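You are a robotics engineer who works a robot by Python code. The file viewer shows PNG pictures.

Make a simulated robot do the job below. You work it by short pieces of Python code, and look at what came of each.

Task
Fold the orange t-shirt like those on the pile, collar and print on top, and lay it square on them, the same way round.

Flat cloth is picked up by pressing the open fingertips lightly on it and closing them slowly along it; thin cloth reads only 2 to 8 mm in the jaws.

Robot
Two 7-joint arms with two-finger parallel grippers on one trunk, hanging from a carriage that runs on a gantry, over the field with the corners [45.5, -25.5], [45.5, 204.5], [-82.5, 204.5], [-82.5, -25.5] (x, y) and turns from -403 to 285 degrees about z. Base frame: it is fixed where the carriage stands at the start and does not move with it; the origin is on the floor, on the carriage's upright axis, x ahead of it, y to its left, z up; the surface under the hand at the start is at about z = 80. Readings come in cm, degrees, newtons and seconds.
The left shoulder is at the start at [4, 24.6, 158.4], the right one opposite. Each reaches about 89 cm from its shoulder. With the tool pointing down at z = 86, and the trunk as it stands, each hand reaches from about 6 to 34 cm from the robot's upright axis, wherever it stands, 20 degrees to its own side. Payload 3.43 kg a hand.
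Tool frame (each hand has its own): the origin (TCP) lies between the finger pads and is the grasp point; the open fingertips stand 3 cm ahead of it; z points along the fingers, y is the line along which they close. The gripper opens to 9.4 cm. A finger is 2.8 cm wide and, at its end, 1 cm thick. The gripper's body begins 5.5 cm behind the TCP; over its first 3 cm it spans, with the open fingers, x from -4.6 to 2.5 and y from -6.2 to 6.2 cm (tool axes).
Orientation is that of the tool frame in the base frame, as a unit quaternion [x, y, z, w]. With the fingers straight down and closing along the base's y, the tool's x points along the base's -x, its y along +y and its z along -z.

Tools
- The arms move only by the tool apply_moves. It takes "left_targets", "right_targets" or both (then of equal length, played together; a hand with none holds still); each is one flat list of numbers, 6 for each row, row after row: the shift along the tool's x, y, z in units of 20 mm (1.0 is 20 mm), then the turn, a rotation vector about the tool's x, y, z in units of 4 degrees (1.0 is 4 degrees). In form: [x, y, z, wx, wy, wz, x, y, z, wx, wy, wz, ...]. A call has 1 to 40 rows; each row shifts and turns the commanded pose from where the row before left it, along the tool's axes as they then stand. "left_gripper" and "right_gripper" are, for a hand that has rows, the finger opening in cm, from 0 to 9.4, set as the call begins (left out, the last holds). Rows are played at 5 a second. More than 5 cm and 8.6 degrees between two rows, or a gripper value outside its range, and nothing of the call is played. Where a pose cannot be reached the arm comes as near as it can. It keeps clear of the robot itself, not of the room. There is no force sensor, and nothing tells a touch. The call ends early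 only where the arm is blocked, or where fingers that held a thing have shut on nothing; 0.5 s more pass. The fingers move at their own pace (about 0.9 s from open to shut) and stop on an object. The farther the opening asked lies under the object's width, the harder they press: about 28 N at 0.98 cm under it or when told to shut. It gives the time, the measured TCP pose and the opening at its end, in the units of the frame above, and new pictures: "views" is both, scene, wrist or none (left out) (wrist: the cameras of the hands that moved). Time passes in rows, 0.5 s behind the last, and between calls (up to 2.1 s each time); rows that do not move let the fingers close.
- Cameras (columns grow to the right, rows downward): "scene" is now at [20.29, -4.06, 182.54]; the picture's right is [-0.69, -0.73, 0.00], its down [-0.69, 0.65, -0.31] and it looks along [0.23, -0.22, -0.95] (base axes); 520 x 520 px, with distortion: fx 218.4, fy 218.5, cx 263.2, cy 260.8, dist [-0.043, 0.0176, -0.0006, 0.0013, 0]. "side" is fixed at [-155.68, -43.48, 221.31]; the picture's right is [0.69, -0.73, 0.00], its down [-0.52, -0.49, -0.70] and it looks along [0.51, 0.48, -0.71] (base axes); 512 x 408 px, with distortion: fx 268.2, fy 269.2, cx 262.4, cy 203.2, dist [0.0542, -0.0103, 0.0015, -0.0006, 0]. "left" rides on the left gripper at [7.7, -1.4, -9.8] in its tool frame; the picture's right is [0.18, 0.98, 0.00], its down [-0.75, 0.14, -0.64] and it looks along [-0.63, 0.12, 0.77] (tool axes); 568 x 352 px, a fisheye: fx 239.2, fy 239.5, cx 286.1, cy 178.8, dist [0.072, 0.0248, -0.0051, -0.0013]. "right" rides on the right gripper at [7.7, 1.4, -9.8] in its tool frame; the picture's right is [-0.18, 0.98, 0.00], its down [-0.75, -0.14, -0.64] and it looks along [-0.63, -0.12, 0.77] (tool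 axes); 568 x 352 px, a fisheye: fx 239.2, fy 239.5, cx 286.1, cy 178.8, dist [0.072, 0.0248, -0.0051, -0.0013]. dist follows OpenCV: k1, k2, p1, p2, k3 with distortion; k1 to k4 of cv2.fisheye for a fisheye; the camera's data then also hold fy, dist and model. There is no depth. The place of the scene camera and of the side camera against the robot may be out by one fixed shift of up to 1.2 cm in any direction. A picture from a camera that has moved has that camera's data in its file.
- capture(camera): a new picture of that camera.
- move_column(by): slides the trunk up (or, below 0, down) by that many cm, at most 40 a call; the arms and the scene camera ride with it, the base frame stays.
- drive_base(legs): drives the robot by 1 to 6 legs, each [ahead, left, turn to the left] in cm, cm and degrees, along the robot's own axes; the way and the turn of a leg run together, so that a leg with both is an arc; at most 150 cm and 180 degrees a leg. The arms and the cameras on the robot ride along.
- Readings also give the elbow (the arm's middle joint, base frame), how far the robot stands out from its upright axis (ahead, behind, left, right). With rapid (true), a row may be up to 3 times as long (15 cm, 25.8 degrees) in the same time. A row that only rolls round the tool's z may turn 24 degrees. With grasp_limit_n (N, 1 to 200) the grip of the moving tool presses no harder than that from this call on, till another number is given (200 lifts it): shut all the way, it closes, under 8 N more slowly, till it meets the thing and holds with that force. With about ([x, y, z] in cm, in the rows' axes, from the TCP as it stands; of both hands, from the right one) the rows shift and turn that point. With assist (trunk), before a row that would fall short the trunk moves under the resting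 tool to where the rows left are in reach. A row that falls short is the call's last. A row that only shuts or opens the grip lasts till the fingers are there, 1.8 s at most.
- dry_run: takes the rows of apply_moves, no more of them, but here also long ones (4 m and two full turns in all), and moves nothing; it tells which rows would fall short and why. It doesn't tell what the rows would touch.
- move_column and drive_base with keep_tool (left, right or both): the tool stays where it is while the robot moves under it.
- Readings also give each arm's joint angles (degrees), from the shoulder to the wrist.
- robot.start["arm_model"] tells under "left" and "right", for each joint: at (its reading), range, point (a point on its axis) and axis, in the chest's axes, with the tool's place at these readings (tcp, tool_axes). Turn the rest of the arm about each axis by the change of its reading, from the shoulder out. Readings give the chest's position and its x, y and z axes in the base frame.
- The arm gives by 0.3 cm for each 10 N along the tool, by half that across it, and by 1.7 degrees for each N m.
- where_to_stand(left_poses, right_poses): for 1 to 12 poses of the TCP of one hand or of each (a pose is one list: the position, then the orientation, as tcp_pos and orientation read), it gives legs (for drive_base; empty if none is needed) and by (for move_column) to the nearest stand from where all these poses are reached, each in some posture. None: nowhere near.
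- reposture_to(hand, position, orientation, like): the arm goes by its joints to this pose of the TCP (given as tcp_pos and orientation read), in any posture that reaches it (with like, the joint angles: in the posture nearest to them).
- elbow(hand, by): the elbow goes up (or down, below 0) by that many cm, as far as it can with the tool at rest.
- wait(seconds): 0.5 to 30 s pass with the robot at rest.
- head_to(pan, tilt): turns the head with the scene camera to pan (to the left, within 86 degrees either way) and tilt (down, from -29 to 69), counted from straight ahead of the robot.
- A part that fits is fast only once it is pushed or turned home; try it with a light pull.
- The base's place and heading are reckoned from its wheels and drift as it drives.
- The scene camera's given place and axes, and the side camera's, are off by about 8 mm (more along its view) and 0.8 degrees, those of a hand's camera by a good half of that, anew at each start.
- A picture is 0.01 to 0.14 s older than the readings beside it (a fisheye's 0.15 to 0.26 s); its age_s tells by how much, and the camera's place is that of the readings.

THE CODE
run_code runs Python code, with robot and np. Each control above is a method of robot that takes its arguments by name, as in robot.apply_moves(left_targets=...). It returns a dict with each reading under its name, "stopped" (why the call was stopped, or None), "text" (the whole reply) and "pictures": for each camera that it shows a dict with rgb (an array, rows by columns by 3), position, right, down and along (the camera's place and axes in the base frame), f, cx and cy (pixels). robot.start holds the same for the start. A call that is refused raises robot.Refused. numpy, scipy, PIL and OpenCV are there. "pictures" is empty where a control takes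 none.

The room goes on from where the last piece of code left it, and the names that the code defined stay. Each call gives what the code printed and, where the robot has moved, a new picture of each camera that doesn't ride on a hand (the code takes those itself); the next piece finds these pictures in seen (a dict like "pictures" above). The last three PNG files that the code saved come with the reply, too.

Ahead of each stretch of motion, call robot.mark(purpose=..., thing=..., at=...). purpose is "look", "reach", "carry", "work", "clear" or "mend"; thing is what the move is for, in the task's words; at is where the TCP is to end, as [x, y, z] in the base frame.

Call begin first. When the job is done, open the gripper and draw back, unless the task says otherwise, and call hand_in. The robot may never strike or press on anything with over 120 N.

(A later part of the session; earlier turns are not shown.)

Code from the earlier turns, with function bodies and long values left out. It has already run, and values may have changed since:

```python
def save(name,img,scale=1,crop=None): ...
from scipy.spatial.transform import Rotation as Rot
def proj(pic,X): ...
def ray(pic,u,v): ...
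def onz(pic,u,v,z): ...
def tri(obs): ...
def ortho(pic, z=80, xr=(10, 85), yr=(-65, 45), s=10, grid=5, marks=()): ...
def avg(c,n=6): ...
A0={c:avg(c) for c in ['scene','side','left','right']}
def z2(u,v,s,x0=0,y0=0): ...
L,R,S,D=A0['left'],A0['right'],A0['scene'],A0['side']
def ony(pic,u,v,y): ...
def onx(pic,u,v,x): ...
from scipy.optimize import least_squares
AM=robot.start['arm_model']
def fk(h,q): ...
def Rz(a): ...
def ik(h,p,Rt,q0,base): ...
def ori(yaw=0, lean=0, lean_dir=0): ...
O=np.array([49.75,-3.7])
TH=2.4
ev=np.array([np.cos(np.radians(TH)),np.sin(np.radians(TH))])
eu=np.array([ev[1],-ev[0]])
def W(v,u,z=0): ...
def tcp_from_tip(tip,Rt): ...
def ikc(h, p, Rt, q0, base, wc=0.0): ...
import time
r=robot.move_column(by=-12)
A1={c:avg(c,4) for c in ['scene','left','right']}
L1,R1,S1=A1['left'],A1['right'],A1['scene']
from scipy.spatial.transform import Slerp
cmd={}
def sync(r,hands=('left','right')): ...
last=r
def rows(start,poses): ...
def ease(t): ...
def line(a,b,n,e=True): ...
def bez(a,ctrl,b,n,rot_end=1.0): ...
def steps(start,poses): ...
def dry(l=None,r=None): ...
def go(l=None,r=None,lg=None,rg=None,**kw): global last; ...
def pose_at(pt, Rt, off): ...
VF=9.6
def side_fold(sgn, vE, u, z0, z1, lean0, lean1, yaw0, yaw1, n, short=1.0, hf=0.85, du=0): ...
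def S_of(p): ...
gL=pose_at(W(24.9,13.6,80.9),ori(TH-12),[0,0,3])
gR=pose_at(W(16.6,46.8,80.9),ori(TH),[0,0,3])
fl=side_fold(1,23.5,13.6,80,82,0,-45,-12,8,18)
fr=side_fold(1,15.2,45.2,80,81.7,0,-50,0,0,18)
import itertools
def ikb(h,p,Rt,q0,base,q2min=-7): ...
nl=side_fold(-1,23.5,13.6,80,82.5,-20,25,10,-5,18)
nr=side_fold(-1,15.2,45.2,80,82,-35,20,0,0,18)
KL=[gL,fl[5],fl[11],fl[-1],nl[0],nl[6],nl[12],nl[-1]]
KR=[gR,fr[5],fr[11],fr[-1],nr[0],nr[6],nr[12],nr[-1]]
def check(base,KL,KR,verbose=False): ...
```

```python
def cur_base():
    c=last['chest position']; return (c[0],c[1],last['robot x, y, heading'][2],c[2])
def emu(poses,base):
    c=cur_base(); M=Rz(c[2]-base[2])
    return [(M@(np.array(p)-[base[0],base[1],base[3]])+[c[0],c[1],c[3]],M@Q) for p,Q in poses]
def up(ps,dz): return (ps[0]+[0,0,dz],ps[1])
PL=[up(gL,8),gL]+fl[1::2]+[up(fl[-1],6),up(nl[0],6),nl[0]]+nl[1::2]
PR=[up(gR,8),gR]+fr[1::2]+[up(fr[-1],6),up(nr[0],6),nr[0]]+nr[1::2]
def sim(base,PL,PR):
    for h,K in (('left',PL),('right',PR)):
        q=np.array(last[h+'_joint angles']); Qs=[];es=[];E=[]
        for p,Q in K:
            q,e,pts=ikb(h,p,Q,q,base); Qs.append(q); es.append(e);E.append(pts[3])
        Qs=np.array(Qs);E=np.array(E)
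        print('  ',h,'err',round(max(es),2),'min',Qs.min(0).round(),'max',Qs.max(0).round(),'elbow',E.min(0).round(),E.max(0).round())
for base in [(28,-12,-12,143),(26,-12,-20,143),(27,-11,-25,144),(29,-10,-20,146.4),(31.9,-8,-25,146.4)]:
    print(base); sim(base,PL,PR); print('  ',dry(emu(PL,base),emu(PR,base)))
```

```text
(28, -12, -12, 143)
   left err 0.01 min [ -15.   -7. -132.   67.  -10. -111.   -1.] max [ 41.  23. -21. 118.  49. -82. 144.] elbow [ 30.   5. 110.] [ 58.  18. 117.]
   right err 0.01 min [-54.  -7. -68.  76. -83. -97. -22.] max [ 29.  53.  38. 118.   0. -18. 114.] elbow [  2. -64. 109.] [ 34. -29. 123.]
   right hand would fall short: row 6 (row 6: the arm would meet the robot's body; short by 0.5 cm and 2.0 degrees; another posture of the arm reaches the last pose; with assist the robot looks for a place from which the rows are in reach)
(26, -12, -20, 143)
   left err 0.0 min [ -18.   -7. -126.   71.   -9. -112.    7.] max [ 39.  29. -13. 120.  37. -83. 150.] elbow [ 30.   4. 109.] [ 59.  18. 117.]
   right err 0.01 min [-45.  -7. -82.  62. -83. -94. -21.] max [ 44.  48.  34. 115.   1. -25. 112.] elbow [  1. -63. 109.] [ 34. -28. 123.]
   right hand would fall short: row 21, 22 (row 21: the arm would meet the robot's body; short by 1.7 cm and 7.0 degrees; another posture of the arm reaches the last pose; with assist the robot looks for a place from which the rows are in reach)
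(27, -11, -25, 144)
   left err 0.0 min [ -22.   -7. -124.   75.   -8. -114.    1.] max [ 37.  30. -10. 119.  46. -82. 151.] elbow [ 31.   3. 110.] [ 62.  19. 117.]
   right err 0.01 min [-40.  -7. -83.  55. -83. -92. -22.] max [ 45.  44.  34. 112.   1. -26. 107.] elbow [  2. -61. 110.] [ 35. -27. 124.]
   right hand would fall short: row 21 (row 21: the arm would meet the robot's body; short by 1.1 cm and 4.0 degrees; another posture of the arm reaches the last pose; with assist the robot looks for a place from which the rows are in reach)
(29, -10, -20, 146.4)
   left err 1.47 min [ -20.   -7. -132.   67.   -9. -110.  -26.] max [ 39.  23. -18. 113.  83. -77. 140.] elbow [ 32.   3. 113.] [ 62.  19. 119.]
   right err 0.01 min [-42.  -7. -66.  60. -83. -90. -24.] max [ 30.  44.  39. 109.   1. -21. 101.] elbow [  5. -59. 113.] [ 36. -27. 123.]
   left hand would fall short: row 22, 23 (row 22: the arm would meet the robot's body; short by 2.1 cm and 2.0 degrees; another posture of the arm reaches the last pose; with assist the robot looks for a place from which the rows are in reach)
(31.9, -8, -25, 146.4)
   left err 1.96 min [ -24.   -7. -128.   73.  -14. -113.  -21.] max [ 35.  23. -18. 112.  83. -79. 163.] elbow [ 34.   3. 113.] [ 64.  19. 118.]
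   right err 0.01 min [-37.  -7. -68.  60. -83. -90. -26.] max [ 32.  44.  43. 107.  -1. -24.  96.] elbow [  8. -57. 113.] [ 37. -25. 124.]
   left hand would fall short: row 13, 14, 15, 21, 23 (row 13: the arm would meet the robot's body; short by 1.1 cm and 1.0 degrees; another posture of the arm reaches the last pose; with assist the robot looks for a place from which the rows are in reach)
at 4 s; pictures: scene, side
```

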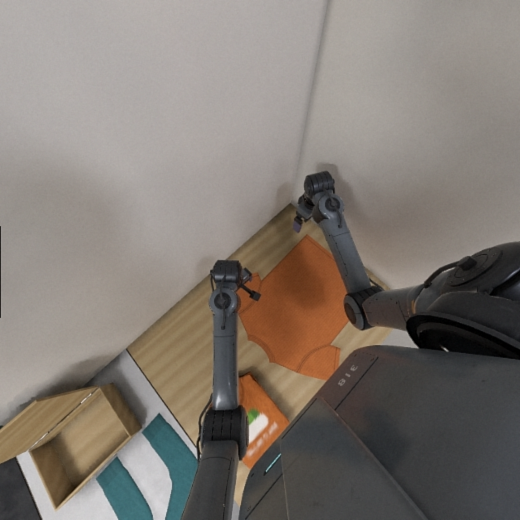

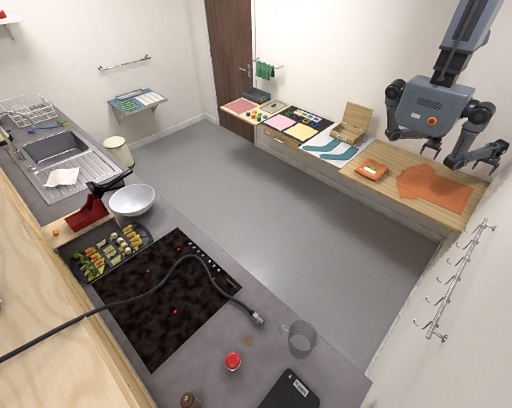

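```python
FL=[up(gL,8),gL]+fl+[up(fl[-1],6)]; FR=[up(gR,8),gR]+fr+[up(fr[-1],6)]
for base in [(31.9,-8,-15,146.4),(31.9,-8,-20,143),(27,-11,-18,142),(25,-12,-20,140)]:
    print(base); sim(base,FL,FR); print('  ',dry(emu(FL,base),emu(FR,base)))
NL=[up(nl[0],6)]+nl; NR=[up(nr[0],6)]+nr
for base in [(14,-14,-10,138),(10,-14,-18,138),(14,-16,-18,140),(10,-17,-10,136)]:
    print(base); sim(base,NL,NR); print('  ',dry(emu(NL,base),emu(NR,base)))
```

```text
(31.9, -8, -15, 146.4)
   left err 0.0 min [   6.   -7. -134.   63.   -8. -110.   40.] max [ 38.  18. -26. 104.  21. -77. 142.] elbow [ 48.   5. 113.] [ 61.  19. 119.]
   right err 0.0 min [-26.  -7.   7.  71. -52. -92. -28.] max [  8.   1.  37. 101.  -1. -18.  -6.] elbow [ 18. -36. 112.] [ 36. -27. 115.]
   right hand would fall short: row 10 (row 10: the arm would meet the robot's body; short by 0.7 cm and 3.0 degrees; another posture of the arm reaches the last pose; with assist the robot looks for a place from which the rows are in reach)
(31.9, -8, -20, 143)
   left err 0.87 min [   3.   -3. -127.   76.   -6. -114.   39.] max [ 36.  21. -22. 112.   7. -84. 147.] elbow [ 49.   4. 109.] [ 63.  19. 115.]
   right err 0.0 min [-23.  -7.   1.  73. -56. -96. -27.] max [ 10.   1.  35. 106.  -2. -24.  -2.] elbow [ 18. -36. 109.] [ 35. -26. 111.]
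   left hand would fall short: row 21 (row 21: joint 6 at its end (1 is at the shoulder); short by 0.3 cm and 0.0 degrees; the last pose is in reach with the trunk moved by 5.0 cm; with assist the robot looks for a place from which the rows are in reach)
right hand would fall short: row 10 (row 10: the arm would meet the robot's body; short by 0.7 cm and 3.0 degrees; another posture of the arm reaches the last pose; with assist the robot looks for a place from which the rows are in reach)
(27, -11, -18, 142)
   left err 0.0 min [   4.   -4. -126.   72.   -8. -114.   33.] max [ 39.  26. -16. 115.   4. -84. 148.] elbow [ 44.   5. 108.] [ 59.  19. 115.]
   right err 0.0 min [-24.  -7.  -2.  69. -46. -97. -23.] max [ 15.  -0.  26. 108.  -0. -26.  -2.] elbow [ 14. -39. 108.] [ 34. -30. 110.]
   right hand would fall short: row 11 (row 11: the arm would meet the robot's body; short by 1.2 cm and 4.0 degrees; another posture of the arm reaches the last pose; with assist the robot looks for a place from which the rows are in reach)
(25, -12, -20, 140)
   left err 0.51 min [   3.   -4. -120.   76.   -8. -114.   30.] max [ 40.  29. -12. 120.   1. -88. 153.] elbow [ 43.   4. 106.] [ 58.  19. 113.]
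   right err 0.0 min [-21.  -7.  -6.  66. -45. -98. -22.] max [ 19.  -1.  22. 110.  -0. -30.  -0.] elbow [ 12. -40. 106.] [ 34. -30. 109.]
   right hand would fall short: row 11 (row 11: the arm would meet the robot's body; short by 1.3 cm and 5.0 degrees; another posture of the arm reaches the last pose; with assist the robot looks for a place from which the rows are in reach)
(14, -14, -10, 138)
   left err 2.95 min [  -8.   -7. -108.   73.   -6. -114.   -9.] max [ 22.  20. -28. 123.  48. -97. 135.] elbow [ 19.   2. 104.] [ 35.  17. 107.]
   right err 0.01 min [-42.  -5. -91.  79. -83. -67.   2.] max [ 58.  53.  29. 125. -39. -11. 121.] elbow [ -7. -66. 106.] [ 34. -34. 124.]
   left hand would fall short: row 11, 12, 13, 14, 15, 16, 17, 18, 19 (row 11: joint 6 at its end (1 is at the shoulder); short by 0.6 cm and 1.0 degrees; another posture of the arm reaches the last pose; with assist the robot looks for a place from which the rows are in reach)
right hand would fall short: row 1, 2, 3, 4, 5, 6, 7, 8, 12, 13, 14, 15, 16, 17, 18, 19 (row 1: the arm would meet the robot's body; short by 9.5 cm and 20.0 degrees; another posture of the arm reaches the last pose; with assist the robot looks for a place from which the rows are in reach)
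(10, -14, -18, 138)
   left err 3.06 min [  -8.   -7. -102.   74.   -1. -114.    0.] max [ 21.  24. -15. 124.  32. -96. 132.] elbow [ 18.  -0. 104.] [ 35.  17. 107.]
   right err 0.1 min [ -28.   -7.    1.   74.  -83. -112.   -4.] max [ 16.  -2.  24. 119. -26. -45.  40.] elbow [ -6. -41. 104.] [ 18. -32. 107.]
   left hand would fall short: row 11, 12, 13, 14, 15, 16, 17, 18, 19 (row 11: joint 6 at its end (1 is at the shoulder); short by 0.9 cm and 1.0 degrees; another posture of the arm reaches the last pose; with assist the robot looks for a place from which the rows are in reach)
right hand would fall short: row 1, 2, 3, 4, 5, 6, 7, 8, 12, 13, 14, 15, 16, 17, 18, 19 (row 1: the arm would meet the robot's body; short by 9.9 cm and 24.0 degrees; another posture of the arm reaches the last pose; with assist the robot looks for a place from which the rows are in reach)
(14, -16, -18, 140)
   left err 1.87 min [ -12.   -7. -112.   82.    0. -114.    6.] max [ 23.  28. -13. 126.  24. -96. 139.] elbow [ 20.  -0. 106.] [ 40.  18. 109.]
   right err 0.0 min [ -37.   -7.    1.   80.  -44. -111.   -7.] max [  8.  -3.  22. 120. -29. -39.   9.] elbow [ -6. -42. 106.] [ 18. -32. 111.]
   left hand would fall short: row 13, 14, 15, 16, 17, 18, 19 (row 13: joint 6 at its end (1 is at the shoulder); short by 2.7 cm and 4.0 degrees; another posture of the arm reaches the last pose; with assist the robot looks for a place from which the rows are in reach)
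right hand would fall short: row 1, 2, 3, 4, 5, 6, 7, 8, 9, 13, 14, 15, 16, 17, 18, 19 (row 1: the arm would meet the robot's body; short by 11.8 cm and 24.0 degrees; another posture of the arm reaches the last pose; with assist the robot looks for a place from which the rows are in reach)
(10, -17, -10, 136)
   left err 4.55 min [  -9.   -7. -102.   73.  -10. -114.   -4.] max [ 22.  26. -21. 127.  36. -97. 132.] elbow [ 16.  -1. 102.] [ 31.  17. 106.]
   right err 0.0 min [-40.  -3. -97.  75. -83. -71.   4.] max [ 65.  50.  20. 128. -31.  -5. 126.] elbow [-10. -69. 103.] [ 34. -38. 123.]
   left hand would fall short: row 10, 11, 12, 13, 14, 15, 16, 17, 18, 19 (row 10: joint 6 at its end (1 is at the shoulder); short by 1.0 cm and 2.0 degrees; another posture of the arm reaches the last pose; with assist the robot looks for a place from which the rows are in reach)
right hand would fall short: row 1, 2, 3, 4, 5, 6, 7, 8, 11, 12, 13, 14, 15, 16, 17, 18, 19 (row 1: the arm would meet the robot's body; short by 9.7 cm and 20.0 degrees; another posture of the arm reaches the last pose; with assist the robot looks for a place from which the rows are in reach)
at 4 s; pictures: scene, side
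```

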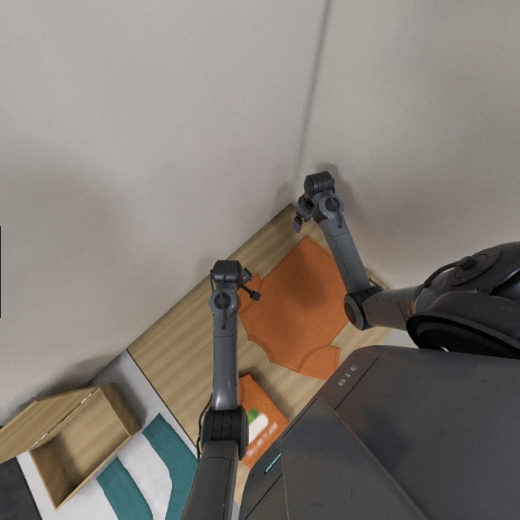

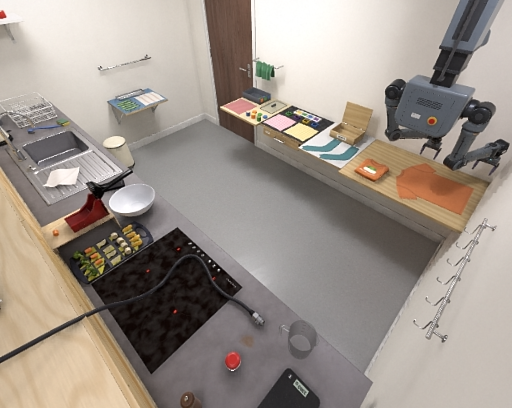

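```python
fl=side_fold(1,23.5,13.6,80,82,0,-40,-12,5,18); fr=side_fold(1,15.2,45.2,80,81.7,0,-45,0,0,18)
nl=side_fold(-1,23.5,13.6,80,82.5,-15,20,8,-5,18); nr=side_fold(-1,15.2,45.2,80,82,-22,25,0,0,18)
FL=[up(gL,8),gL]+fl+[up(fl[-1],4)]; FR=[up(gR,8),gR]+fr+[up(fr[-1],4)]
NL=[up(nl[0],6)]+nl; NR=[up(nr[0],6)]+nr
AL=FL[:2]+fl[1::2]+[up(fl[-1],4),up(nl[0],5),nl[0]]+nl; AR=FR[:2]+fr[1::2]+[up(fr[-1],4),up(nr[0],5),nr[0]]+nr
t0=time.time(); resu=[]
for base in itertools.product((22,27,32),(-8,-13),(-25,-35),(143,146.4)):
    a=dry(emu(FL,base),emu(FR,base)); b=dry(emu(AL,base),emu(AR,base))
    sh=lambda s:' | '.join(x.split('(')[0].replace(' hand would fall short: row','') for x in s.split('\n'))
    print(base,sh(a),' ## ',sh(b))
    if time.time()-t0>100: break
print(time.time()-t0)
```

```text
(22, -8, -25, 143) every row is in reach  ##  right 25 
(22, -8, -25, 146.4) right 2, 3   ##  left 31, 32  | right 2 
(22, -8, -35, 143) right 2, 3, 4   ##  right 2, 3, 25 
(22, -8, -35, 146.4) right 2, 3, 4, 5, 6   ##  right 2, 3, 4 
(22, -13, -25, 143) every row is in reach  ##  right 25, 26, 27, 28, 29, 30, 31, 32 
(22, -13, -25, 146.4) every row is in reach  ##  right 27, 28, 29, 30, 31, 32 
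(22, -13, -35, 143) right 2, 3   ##  right 2, 25 
(22, -13, -35, 146.4) right 2, 3, 4, 5   ##  right 2, 3 
(27, -8, -25, 143) right 12   ##  right 7 
(27, -8, -25, 146.4) every row is in reach  ##  left 31, 32  | right 27 
(27, -8, -35, 143) every row is in reach  ##  right 25 
(27, -8, -35, 146.4) right 2   ##  left 32  | right 2 
(27, -13, -25, 143) every row is in reach  ##  right 25, 26, 27, 28, 29, 30, 31, 32 
(27, -13, -25, 146.4) every row is in reach  ##  right 27 
(27, -13, -35, 143) every row is in reach  ##  right 25, 27, 28, 29, 30, 31, 32 
(27, -13, -35, 146.4) every row is in reach  ##  right 27, 28, 29, 30, 31, 32 
(32, -8, -25, 143) right 11   ##  right 7 
(32, -8, -25, 146.4) right 12   ##  right 27 
(32, -8, -35, 143) right 12   ##  right 7 
(32, -8, -35, 146.4) every row is in reach  ##  left 32  | right 27 
(32, -13, -25, 143) right 12   ##  right 7 
(32, -13, -25, 146.4) every row is in reach  ##  every row is in reach
(32, -13, -35, 143) left 21   ##  left 12  | right 25, 27, 28, 29, 30, 31, 32 
(32, -13, -35, 146.4) every row is in reach  ##  right 27 
16.127833366394043
at 4 s; pictures: scene, side
```

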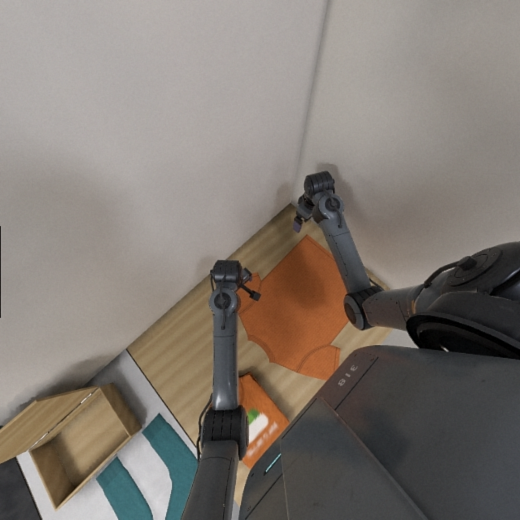

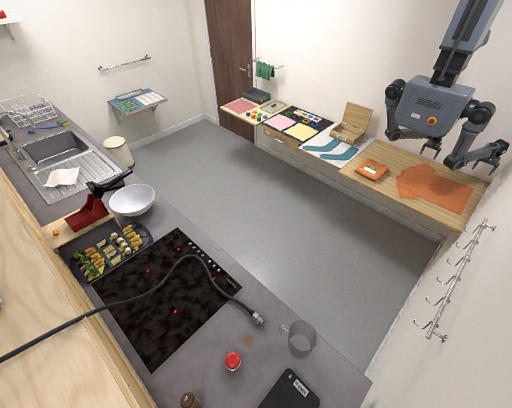

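```python
robot.mark(purpose="reach",thing="orange t-shirt (far sleeve and far hem corner)",at=[75.2,-16.3,83.2])
r=robot.drive_base(legs=[[-1.9,-4.6,-27]],keep_tool='both'); last=r; sync(r)
print(r['text'])
print(dry([gL]+fl,[gR]+fr))
A2={c:avg(c,3) for c in ['scene','left','right']}
save('a.png',ortho(A2['scene'],z=80.3,xr=(10,90),yr=(-65,35),s=10))
save('b.png',ortho(A2['left'],z=80.4,xr=(60,88),yr=(-35,0),s=20,grid=2,marks=[gL[0]]))
save('c.png',ortho(A2['right'],z=80.4,xr=(60,88),yr=(-62,-10),s=20,grid=2,marks=[gR[0]]))
```

```text
clock: 9.0
left_tcp_pos: [70.58, -14.31, 93.87]
left_orientation: [0.001, 1.0, -0.001, -0.002]
left_gripper_width: 9.41
left_joint angles: [-7.1, 1.3, -12.5, 103.0, -0.5, -95.8, 40.0]
left_elbow: [42.7, 8.8, 112.4]
right_tcp_pos: [70.92, -50.1, 97.42]
right_orientation: [0.0, 1.0, 0.0, 0.003]
right_gripper_width: 9.41
right_joint angles: [20.9, -4.0, -9.3, 74.5, -2.5, -95.4, -14.3]
right_elbow: [36.0, -39.9, 115.9]
trunk travel left (down, up): [-61.7, 16.4]
robot x, y, heading: [28.99, -12.26, -26.6]
stands out: [59.0, 9.0, 31.0, 31.0]
chest position: [29.02, -11.94, 146.39]
chest axes: [[0.8915, -0.4529, 0.0001], [0.4529, 0.8915, 0.0], [-0.0001, 0.0, 1.0]]
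head pan, tilt: [-43.3, 71.7]
every row is in reach
at 9 s; pictures: scene, side, a.png, b.png, c.png
```

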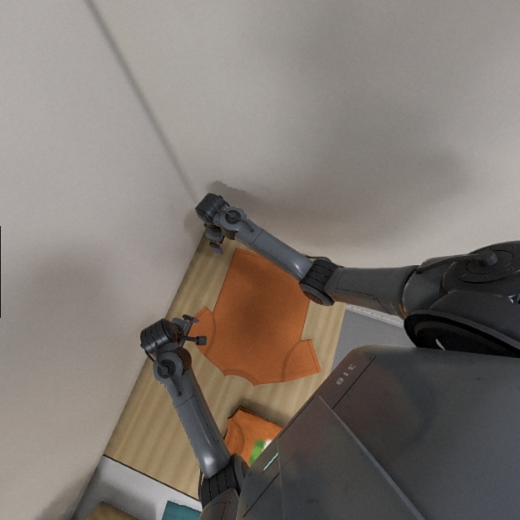

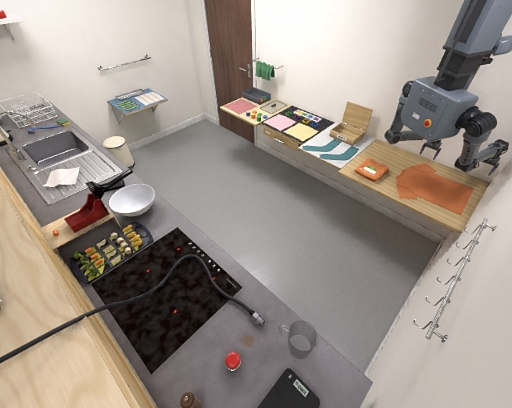

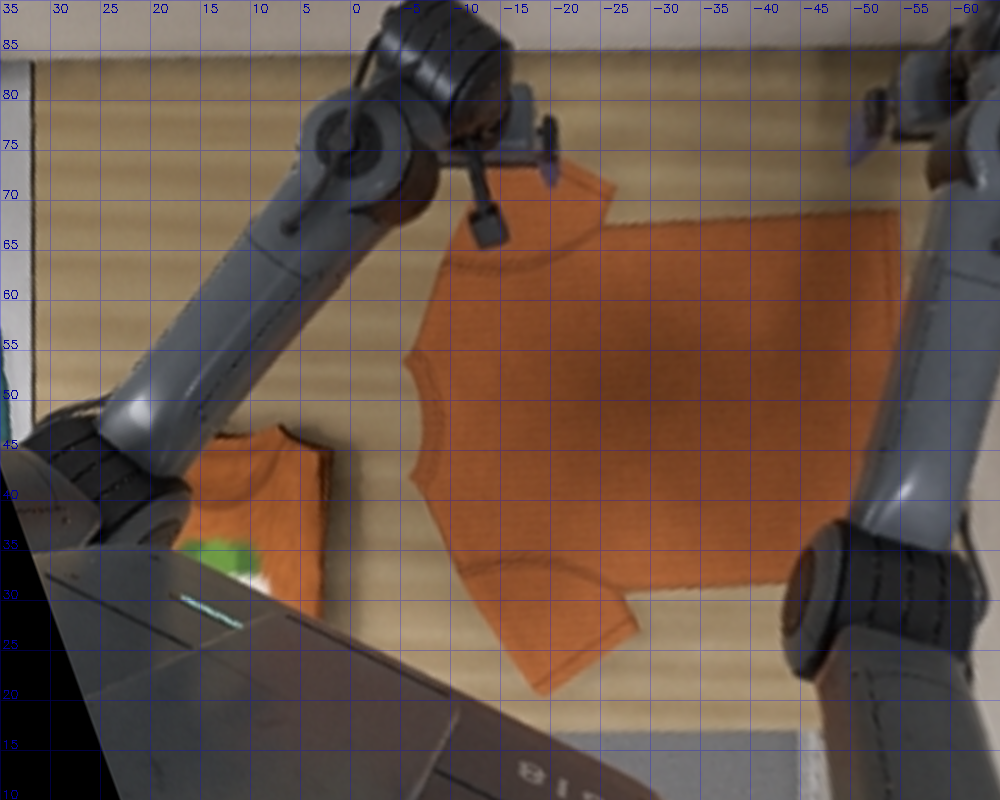

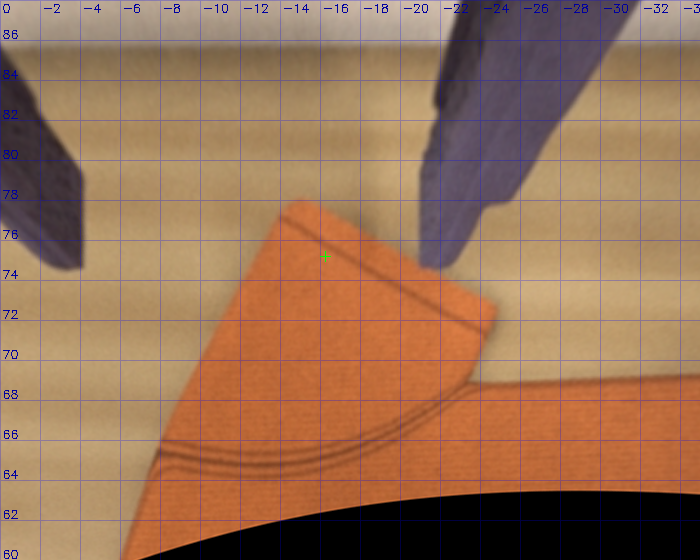

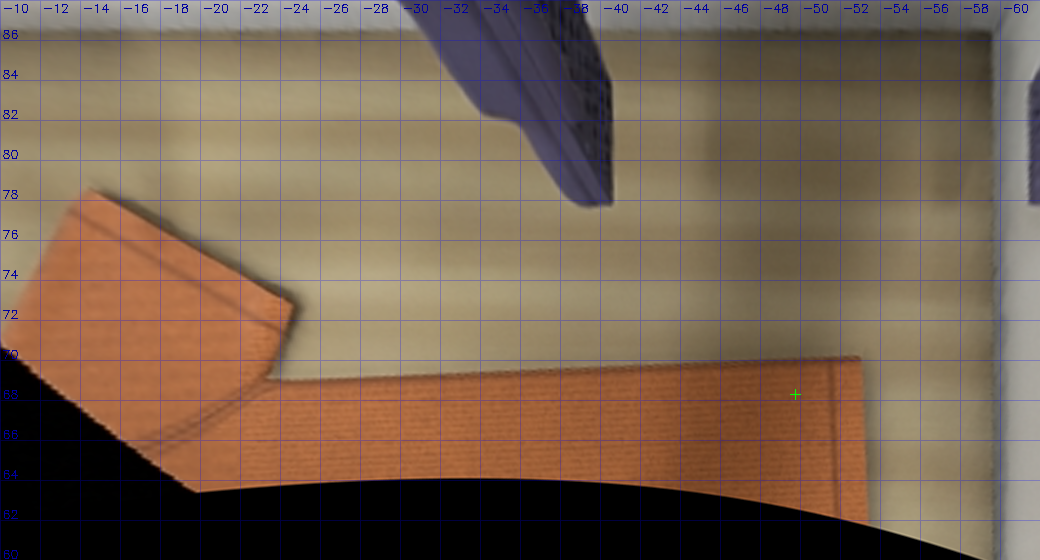

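```python
gL=pose_at(W(24.8,13.5,80.4),ori(TH-12),[0,0,3]); gR=pose_at(W(16.6,46.6,80.4),ori(TH),[0,0,3])
l=bez(cmd['left'],[gL[0]+[0,0,5]],gL,8,0.8); r_=bez(cmd['right'],[gR[0]+[0,0,5]],gR,8,0.8)
print(steps(cmd['left'],l),steps(cmd['right'],r_))
res=go(l,r_,4.4,4.4)
def look(n=2,s=2):
    global V
    V={c:avg(c,n) for c in ['left','right','scene']}
    save('b.png',V['left']['rgb'],s); save('c.png',V['right']['rgb'],s)
look()
```

```text
(np.float64(1.84), np.float64(1.83)) (np.float64(2.32), np.float64(0.47))
t 11.0 stopped None chest z 146.39
  left [ 75.01 -16.16  83.37] err [-0.08 -0.01 -0.03] ang 0.32 w 4.37 q [3.1, 0.4, -11.4, 75.4, -4.1, -78.2, 32.9] elb [47.9, 5.6, 112.7]
  right [ 68.26 -49.55  83.4 ] err [-0.03  0.01  0.  ] ang 0.28 w 4.41 q [21.1, -3.1, -10.3, 51.7, -3.3, -72.9, -15.4] elb [35.9, -40.4, 116.0]
at 11 s; pictures: scene, side, b.png, c.png
```

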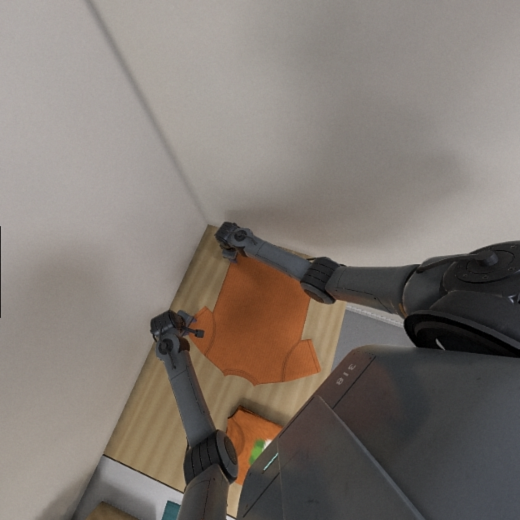

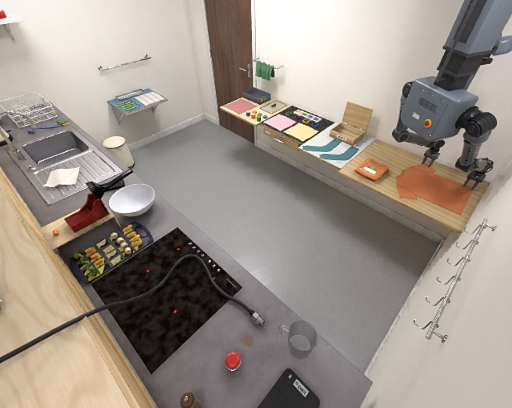

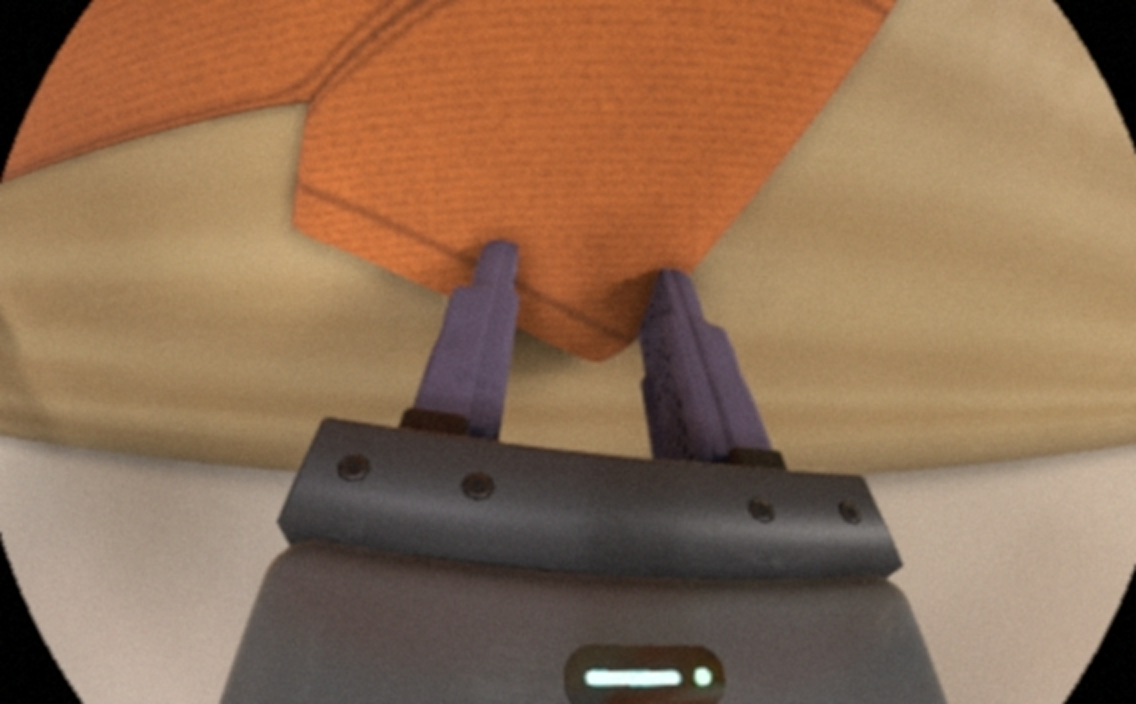

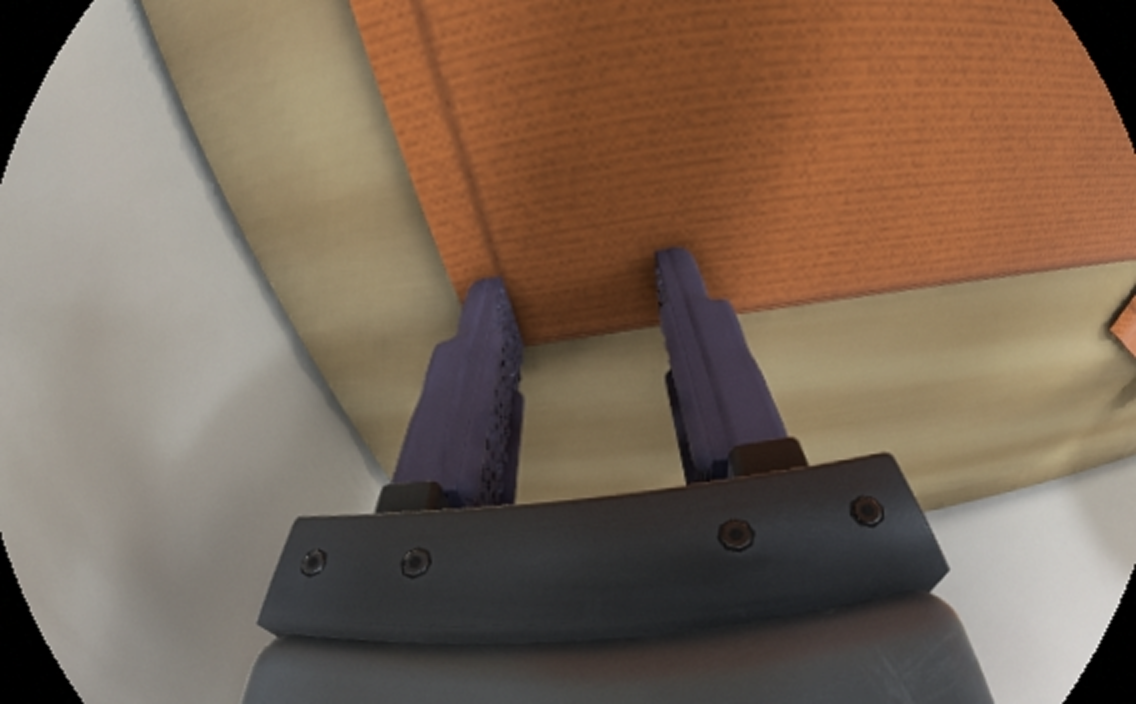

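```python
res=go([up(cmd['left'],-.5)],[up(cmd['right'],-.5)])
look()
```

```text
t 11.7 stopped None chest z 146.42
  left [ 75.08 -16.19  83.2 ] err [-0.01 -0.04  0.3 ] ang 0.27 w 4.35 q [3.2, 0.3, -11.1, 74.9, -4.3, -77.7, 32.7] elb [47.9, 5.6, 112.8]
  right [ 68.34 -49.59  83.25] err [ 0.05 -0.03  0.35] ang 0.25 w 4.41 q [21.5, -3.1, -10.5, 50.8, -3.1, -72.5, -15.3] elb [36.1, -40.5, 116.1]
at 12 s; pictures: scene, side, b.png, c.png
```

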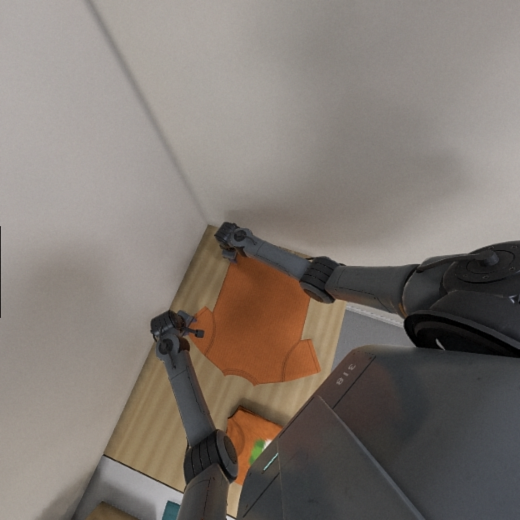

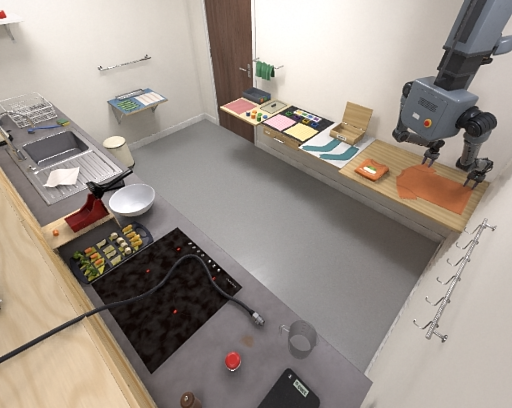

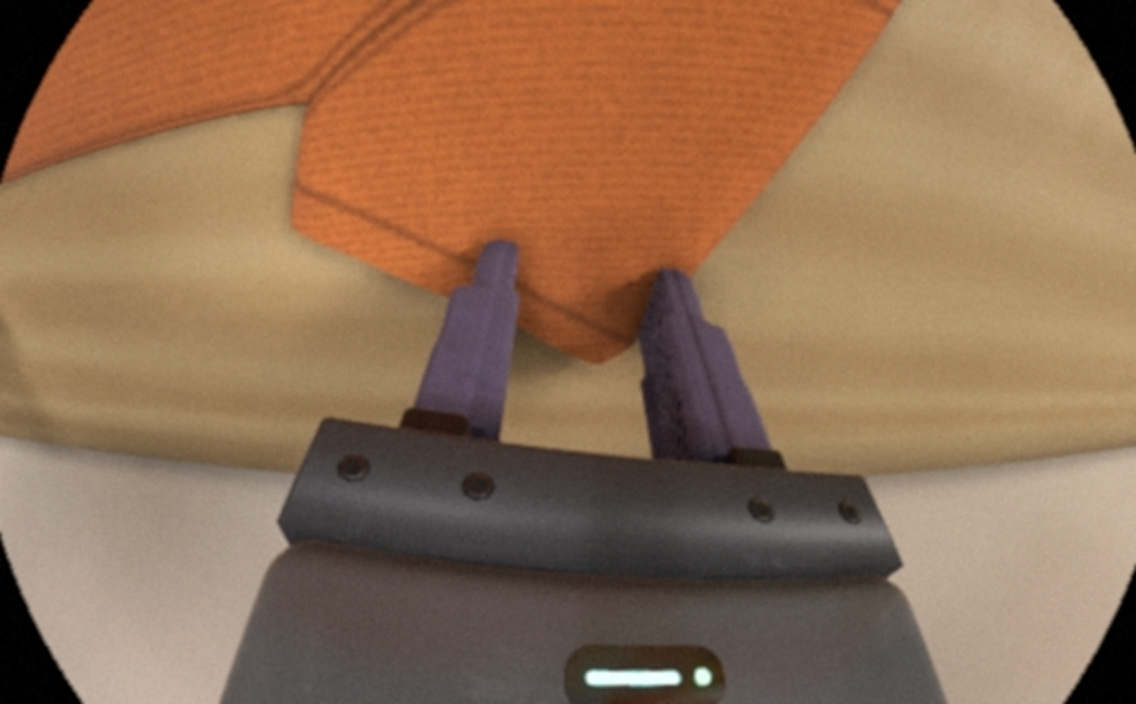

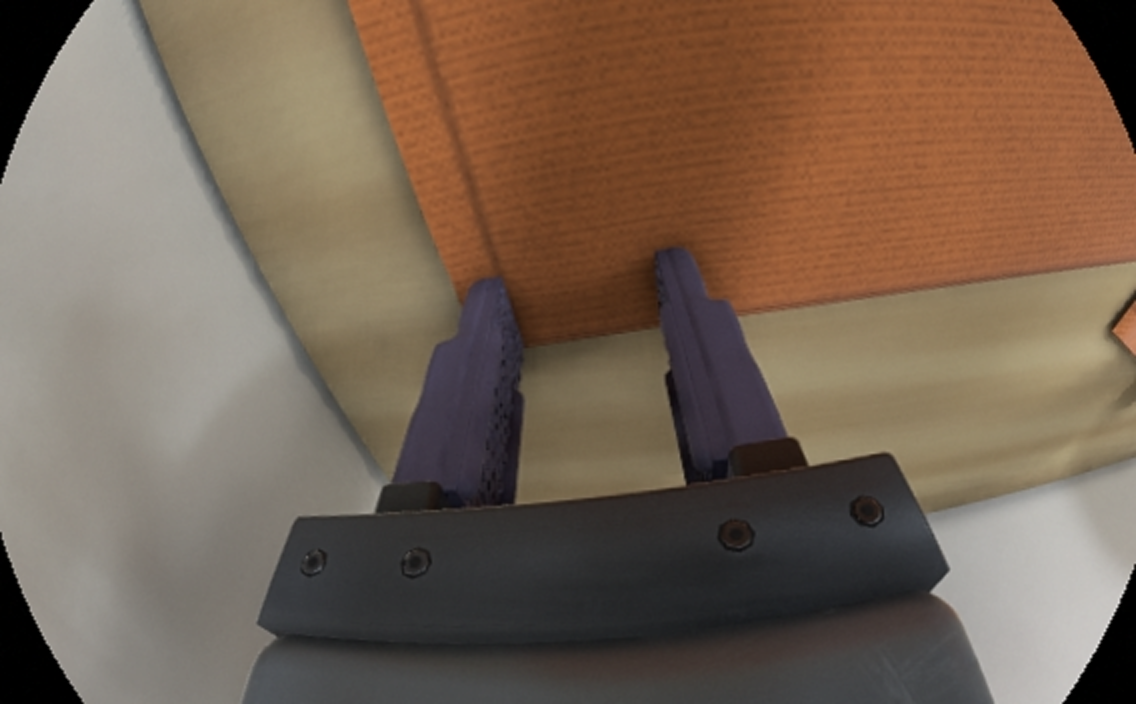

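```python
cl=line(cmd['left'],up(cmd['left'],.12),6)
cr=line(cmd['right'],(cmd['right'][0]+np.r_[-1.4*eu,.15],cmd['right'][1]),4); cr=cr+[cr[-1]]*2
res=go(cl,cr,0,0,grasp_limit_n=25)
look()
save('a.png',ortho(V['scene'],z=80.3,xr=(10,90),yr=(-65,35),s=10))
```

```text
t 13.3 stopped None chest z 146.38
  left [ 75.2  -16.31  83.24] err [ 0.11 -0.16  0.22] ang 0.28 w 0.38 q [3.5, 0.1, -10.9, 74.7, -4.5, -78.0, 32.4] elb [48.1, 5.4, 112.8]
  right [ 68.36 -48.25  83.28] err [ 0.13 -0.08  0.23] ang 0.36 w 0.42 q [20.4, -3.6, -12.1, 52.3, -2.3, -73.0, -14.6] elb [35.7, -39.9, 115.8]
at 13 s; pictures: scene, side, b.png, c.png, a.png
```

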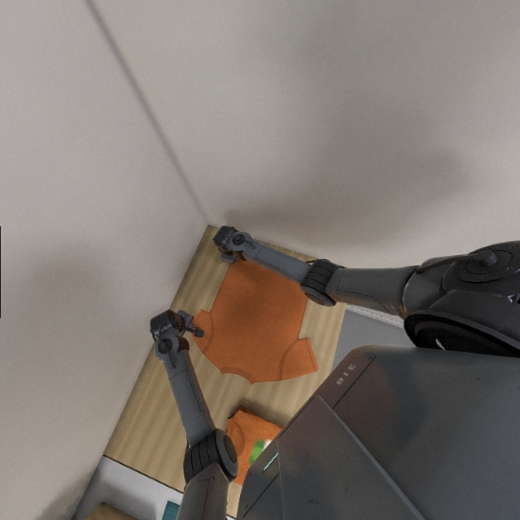

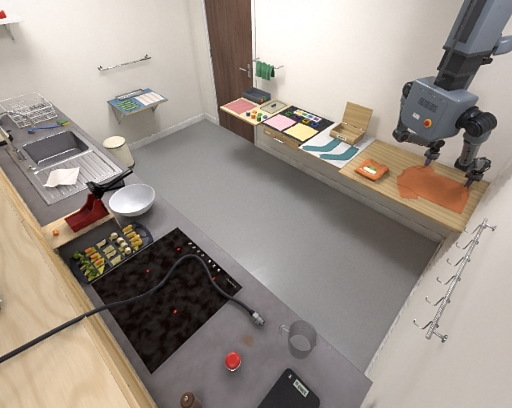

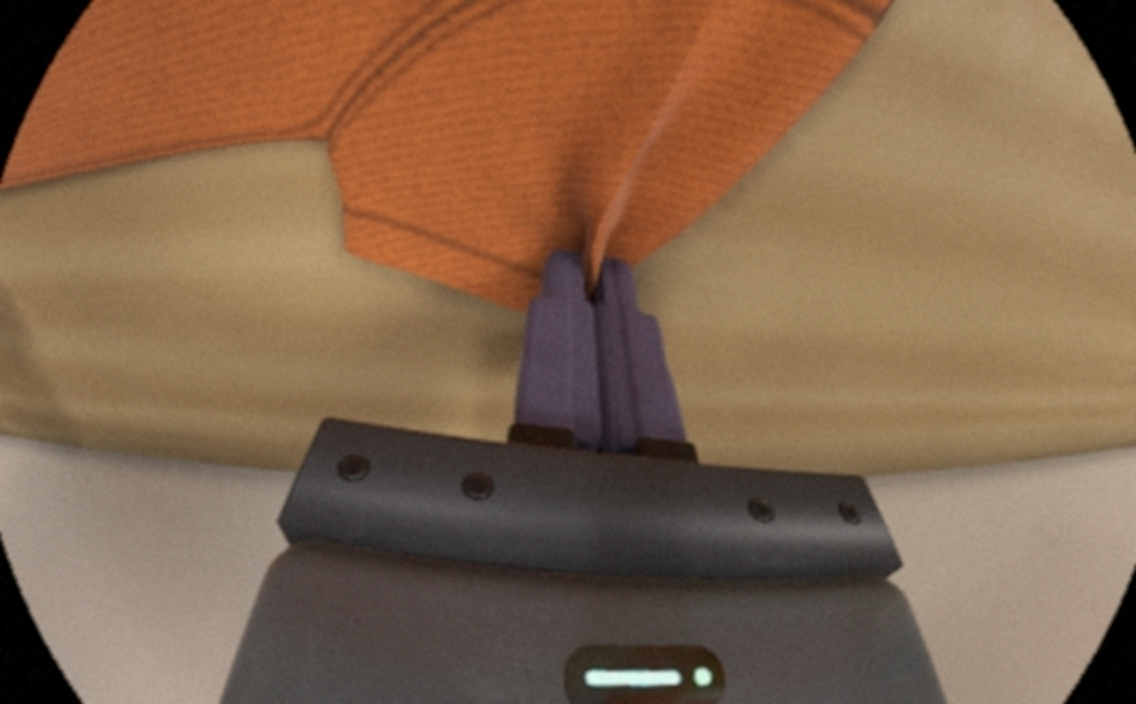

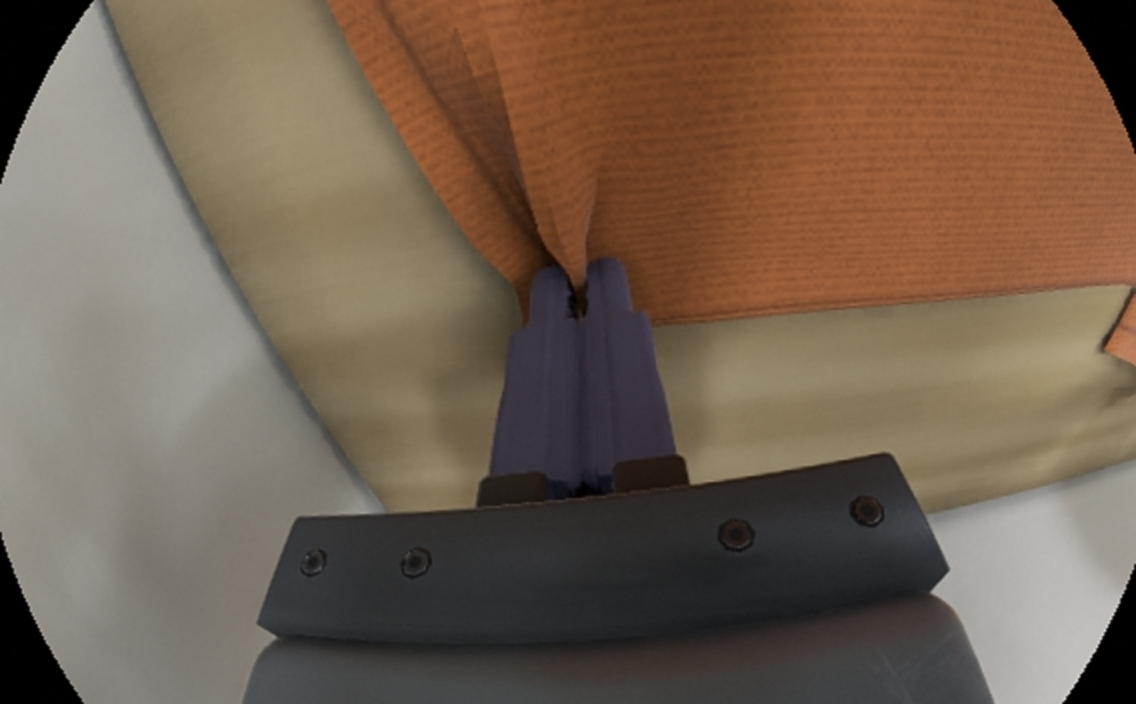

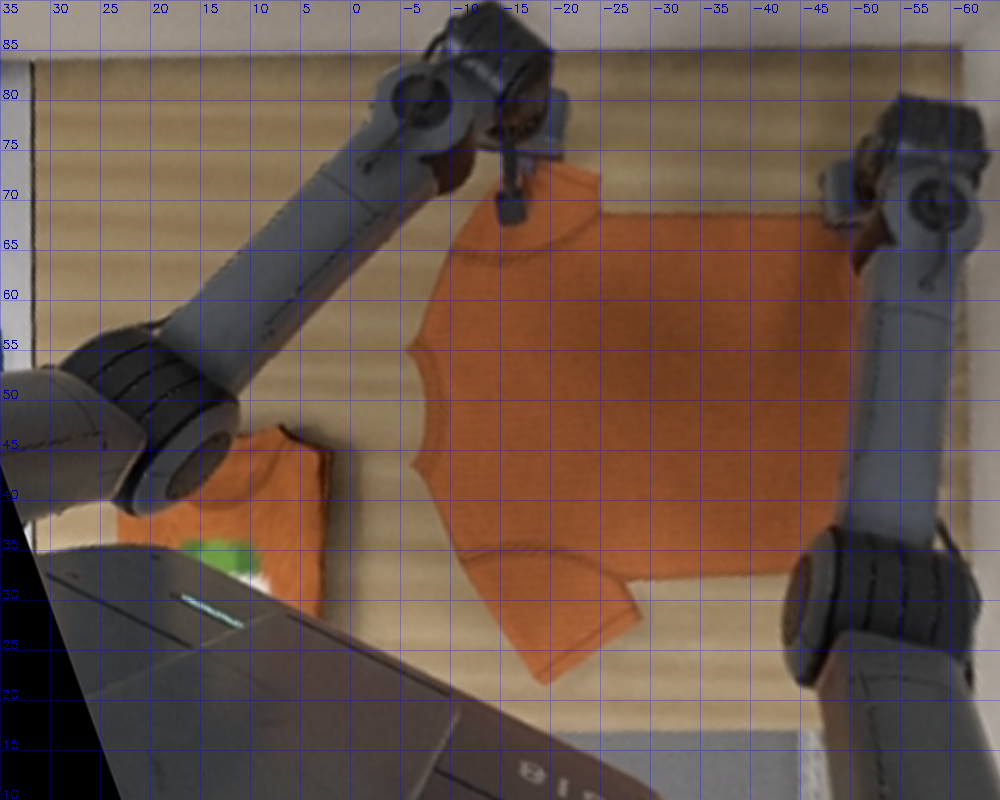

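```python
T={'cf':(55.4,-3.7),'cn':(44.05,-3.9),'hf':(70.2,-52.95),'hn':(33.6,-54.7),'af':(68.95,-23.5),'if':(72.6,-24.7),'tf':(78.2,-14.8),'an':(32.4,-25.2),'tn':(22.2,-17.2),'in':(28.7,-26.5)}
obs=[(A0['scene'],{'hf':(70.3,-55.6),'hn':(33.5,-57.5),'an':(31.8,-28.0),'af':(68.4,-25.9),'tf':(78.1,-17.0),'tn':(21.4,-19.8),'if':(72.3,-27.3),'in':(28.1,-29.6)}),
(A2['scene'],{'hf':(69.1,-54.9),'af':(67.4,-25.4),'if':(71.3,-26.7),'cf':(54.3,-5.3),'cn':(42.3,-5.9),'tn':(20.4,-19.3),'in':(27.1,-28.9),'an':(30.8,-27.4)}),
(A1['scene'],{'hf':(69.9,-55.7),'cf':(54.7,-5.8),'cn':(43.1,-6.3),'af':(68.3,-26.2),'in':(27.7,-29.8),'an':(31.5,-28.2)})]
def corr(pic,x):
    M=np.stack([pic['right'],pic['down'],pic['along']],1); M2=M@Rot.from_rotvec(np.radians(x[:3])).as_matrix()
    p=dict(pic); p['right'],p['down'],p['along']=M2.T; p['position']=pic['position']+M@x[3:6]+x[6:9]; return p
def resid(x):
    out=[]
    for pic,d in obs:
        pc=corr(pic,x)
        for k,v in d.items():
            uv=proj(pic,[*v,80.3]); out+=list(onz(pc,*uv,80.4)[:2]-T[k])
    return np.r_[np.array(out)/.2,x/np.array([.8]*3+[.8]*3+[.7]*3)]
s=least_squares(resid,np.zeros(9),diff_step=1e-3,x_scale=1); XS=s.x; print(XS,np.abs(s.fun[:-9]*.2).max(),np.std(s.fun[:-9]*.2))
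def sc(n=4): return corr(avg('scene',n),XS)
S3=sc()
save('a.png',ortho(S3,z=80.4,xr=(15,85),yr=(-62,2),s=16,grid=2,marks=list(T.values())))
```

```text
[-0.01 -0.28  0.56 -0.99  0.74  0.22  0.1   0.86 -0.34] 0.4435663343168059 0.16828483071048594
at 13 s; pictures: a.png
```

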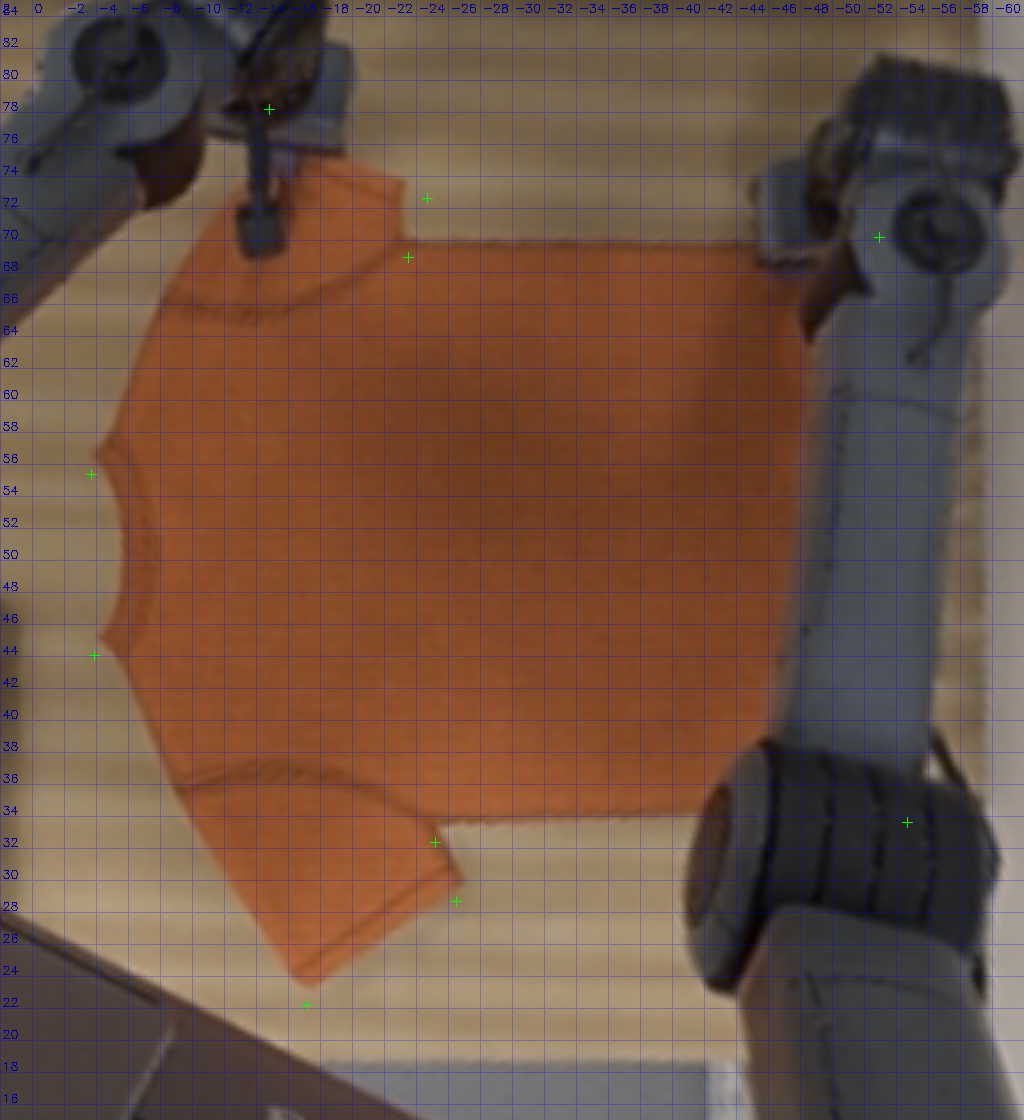

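```python
O=np.array([50.95,-4.0])
def fold_path(start,off,end_pt,R1,hmid,n,lead=1.05):
    # tool point `off` runs on a half ellipse from where it is to end_pt; tool turns to R1
    p0=start[0]+start[1]@np.array(off); p1=np.array(end_pt,float); sl=Slerp([0,1],Rot.from_matrix([start[1],R1])); out=[]
    for i in range(n):
        t=(i+1)/n; t=0.6*t+0.4*ease(t); a=np.pi*t
        p=p0+(p1-p0)*(1-np.cos(a))/2; p[2]+=(hmid-(p1[2]-p0[2])/2)*np.sin(a)
        out.append(pose_at(p,sl(ease(min(1,t*lead))).as_matrix(),off))
    return out
offE=[1.4,0,3]
for h in cmd: print(h,S_of(cmd[h][0]+cmd[h][1]@offE))
fl=fold_path(cmd['left'],offE,W(-2.8,13.4,81.8),ori(TH+5,-40,TH),10.5,18)
fr=fold_path(cmd['right'],offE,W(5.2,44.8,81.5),ori(TH,-45,TH),4.6,18)
print(steps(cmd['left'],fl),steps(cmd['right'],fr)); d=dry(fl,fr); print(d)
if d.startswith('every'):
    robot.mark(purpose="work",thing="orange t-shirt: fold the far side in",at=list(fl[-1][0]))
    res=go(fl,fr)
    look(); S3=sc()
    save('a.png',ortho(S3,z=80.6,xr=(15,85),yr=(-62,2),s=16,grid=2,marks=[W(9.4,u) for u in range(0,51,5)]))
```

```text
left (np.float64(22.24420865897281), np.float64(12.85893599935044))
right (np.float64(14.013615300000144), np.float64(44.85001236649531))
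(np.float64(2.87), np.float64(4.53)) (np.float64(1.21), np.float64(4.71))
every row is in reach
t 17.4 stopped None chest z 146.38
  left [ 47.82 -17.45  84.98] err [-0.03 -0.03 -0.01] ang 0.24 w 0.38 q [32.3, 8.0, -126.8, 88.6, 19.3, -99.5, 136.6] elb [59.5, 2.7, 116.7]
  right [ 56.92 -48.63  84.64] err [ 0.03 -0.04  0.03] ang 0.17 w 0.42 q [-13.9, -9.4, 20.4, 85.3, -36.5, -32.4, -22.0] elb [18.8, -29.3, 113.1]
at 17 s; pictures: scene, side, b.png, c.png, a.png
```

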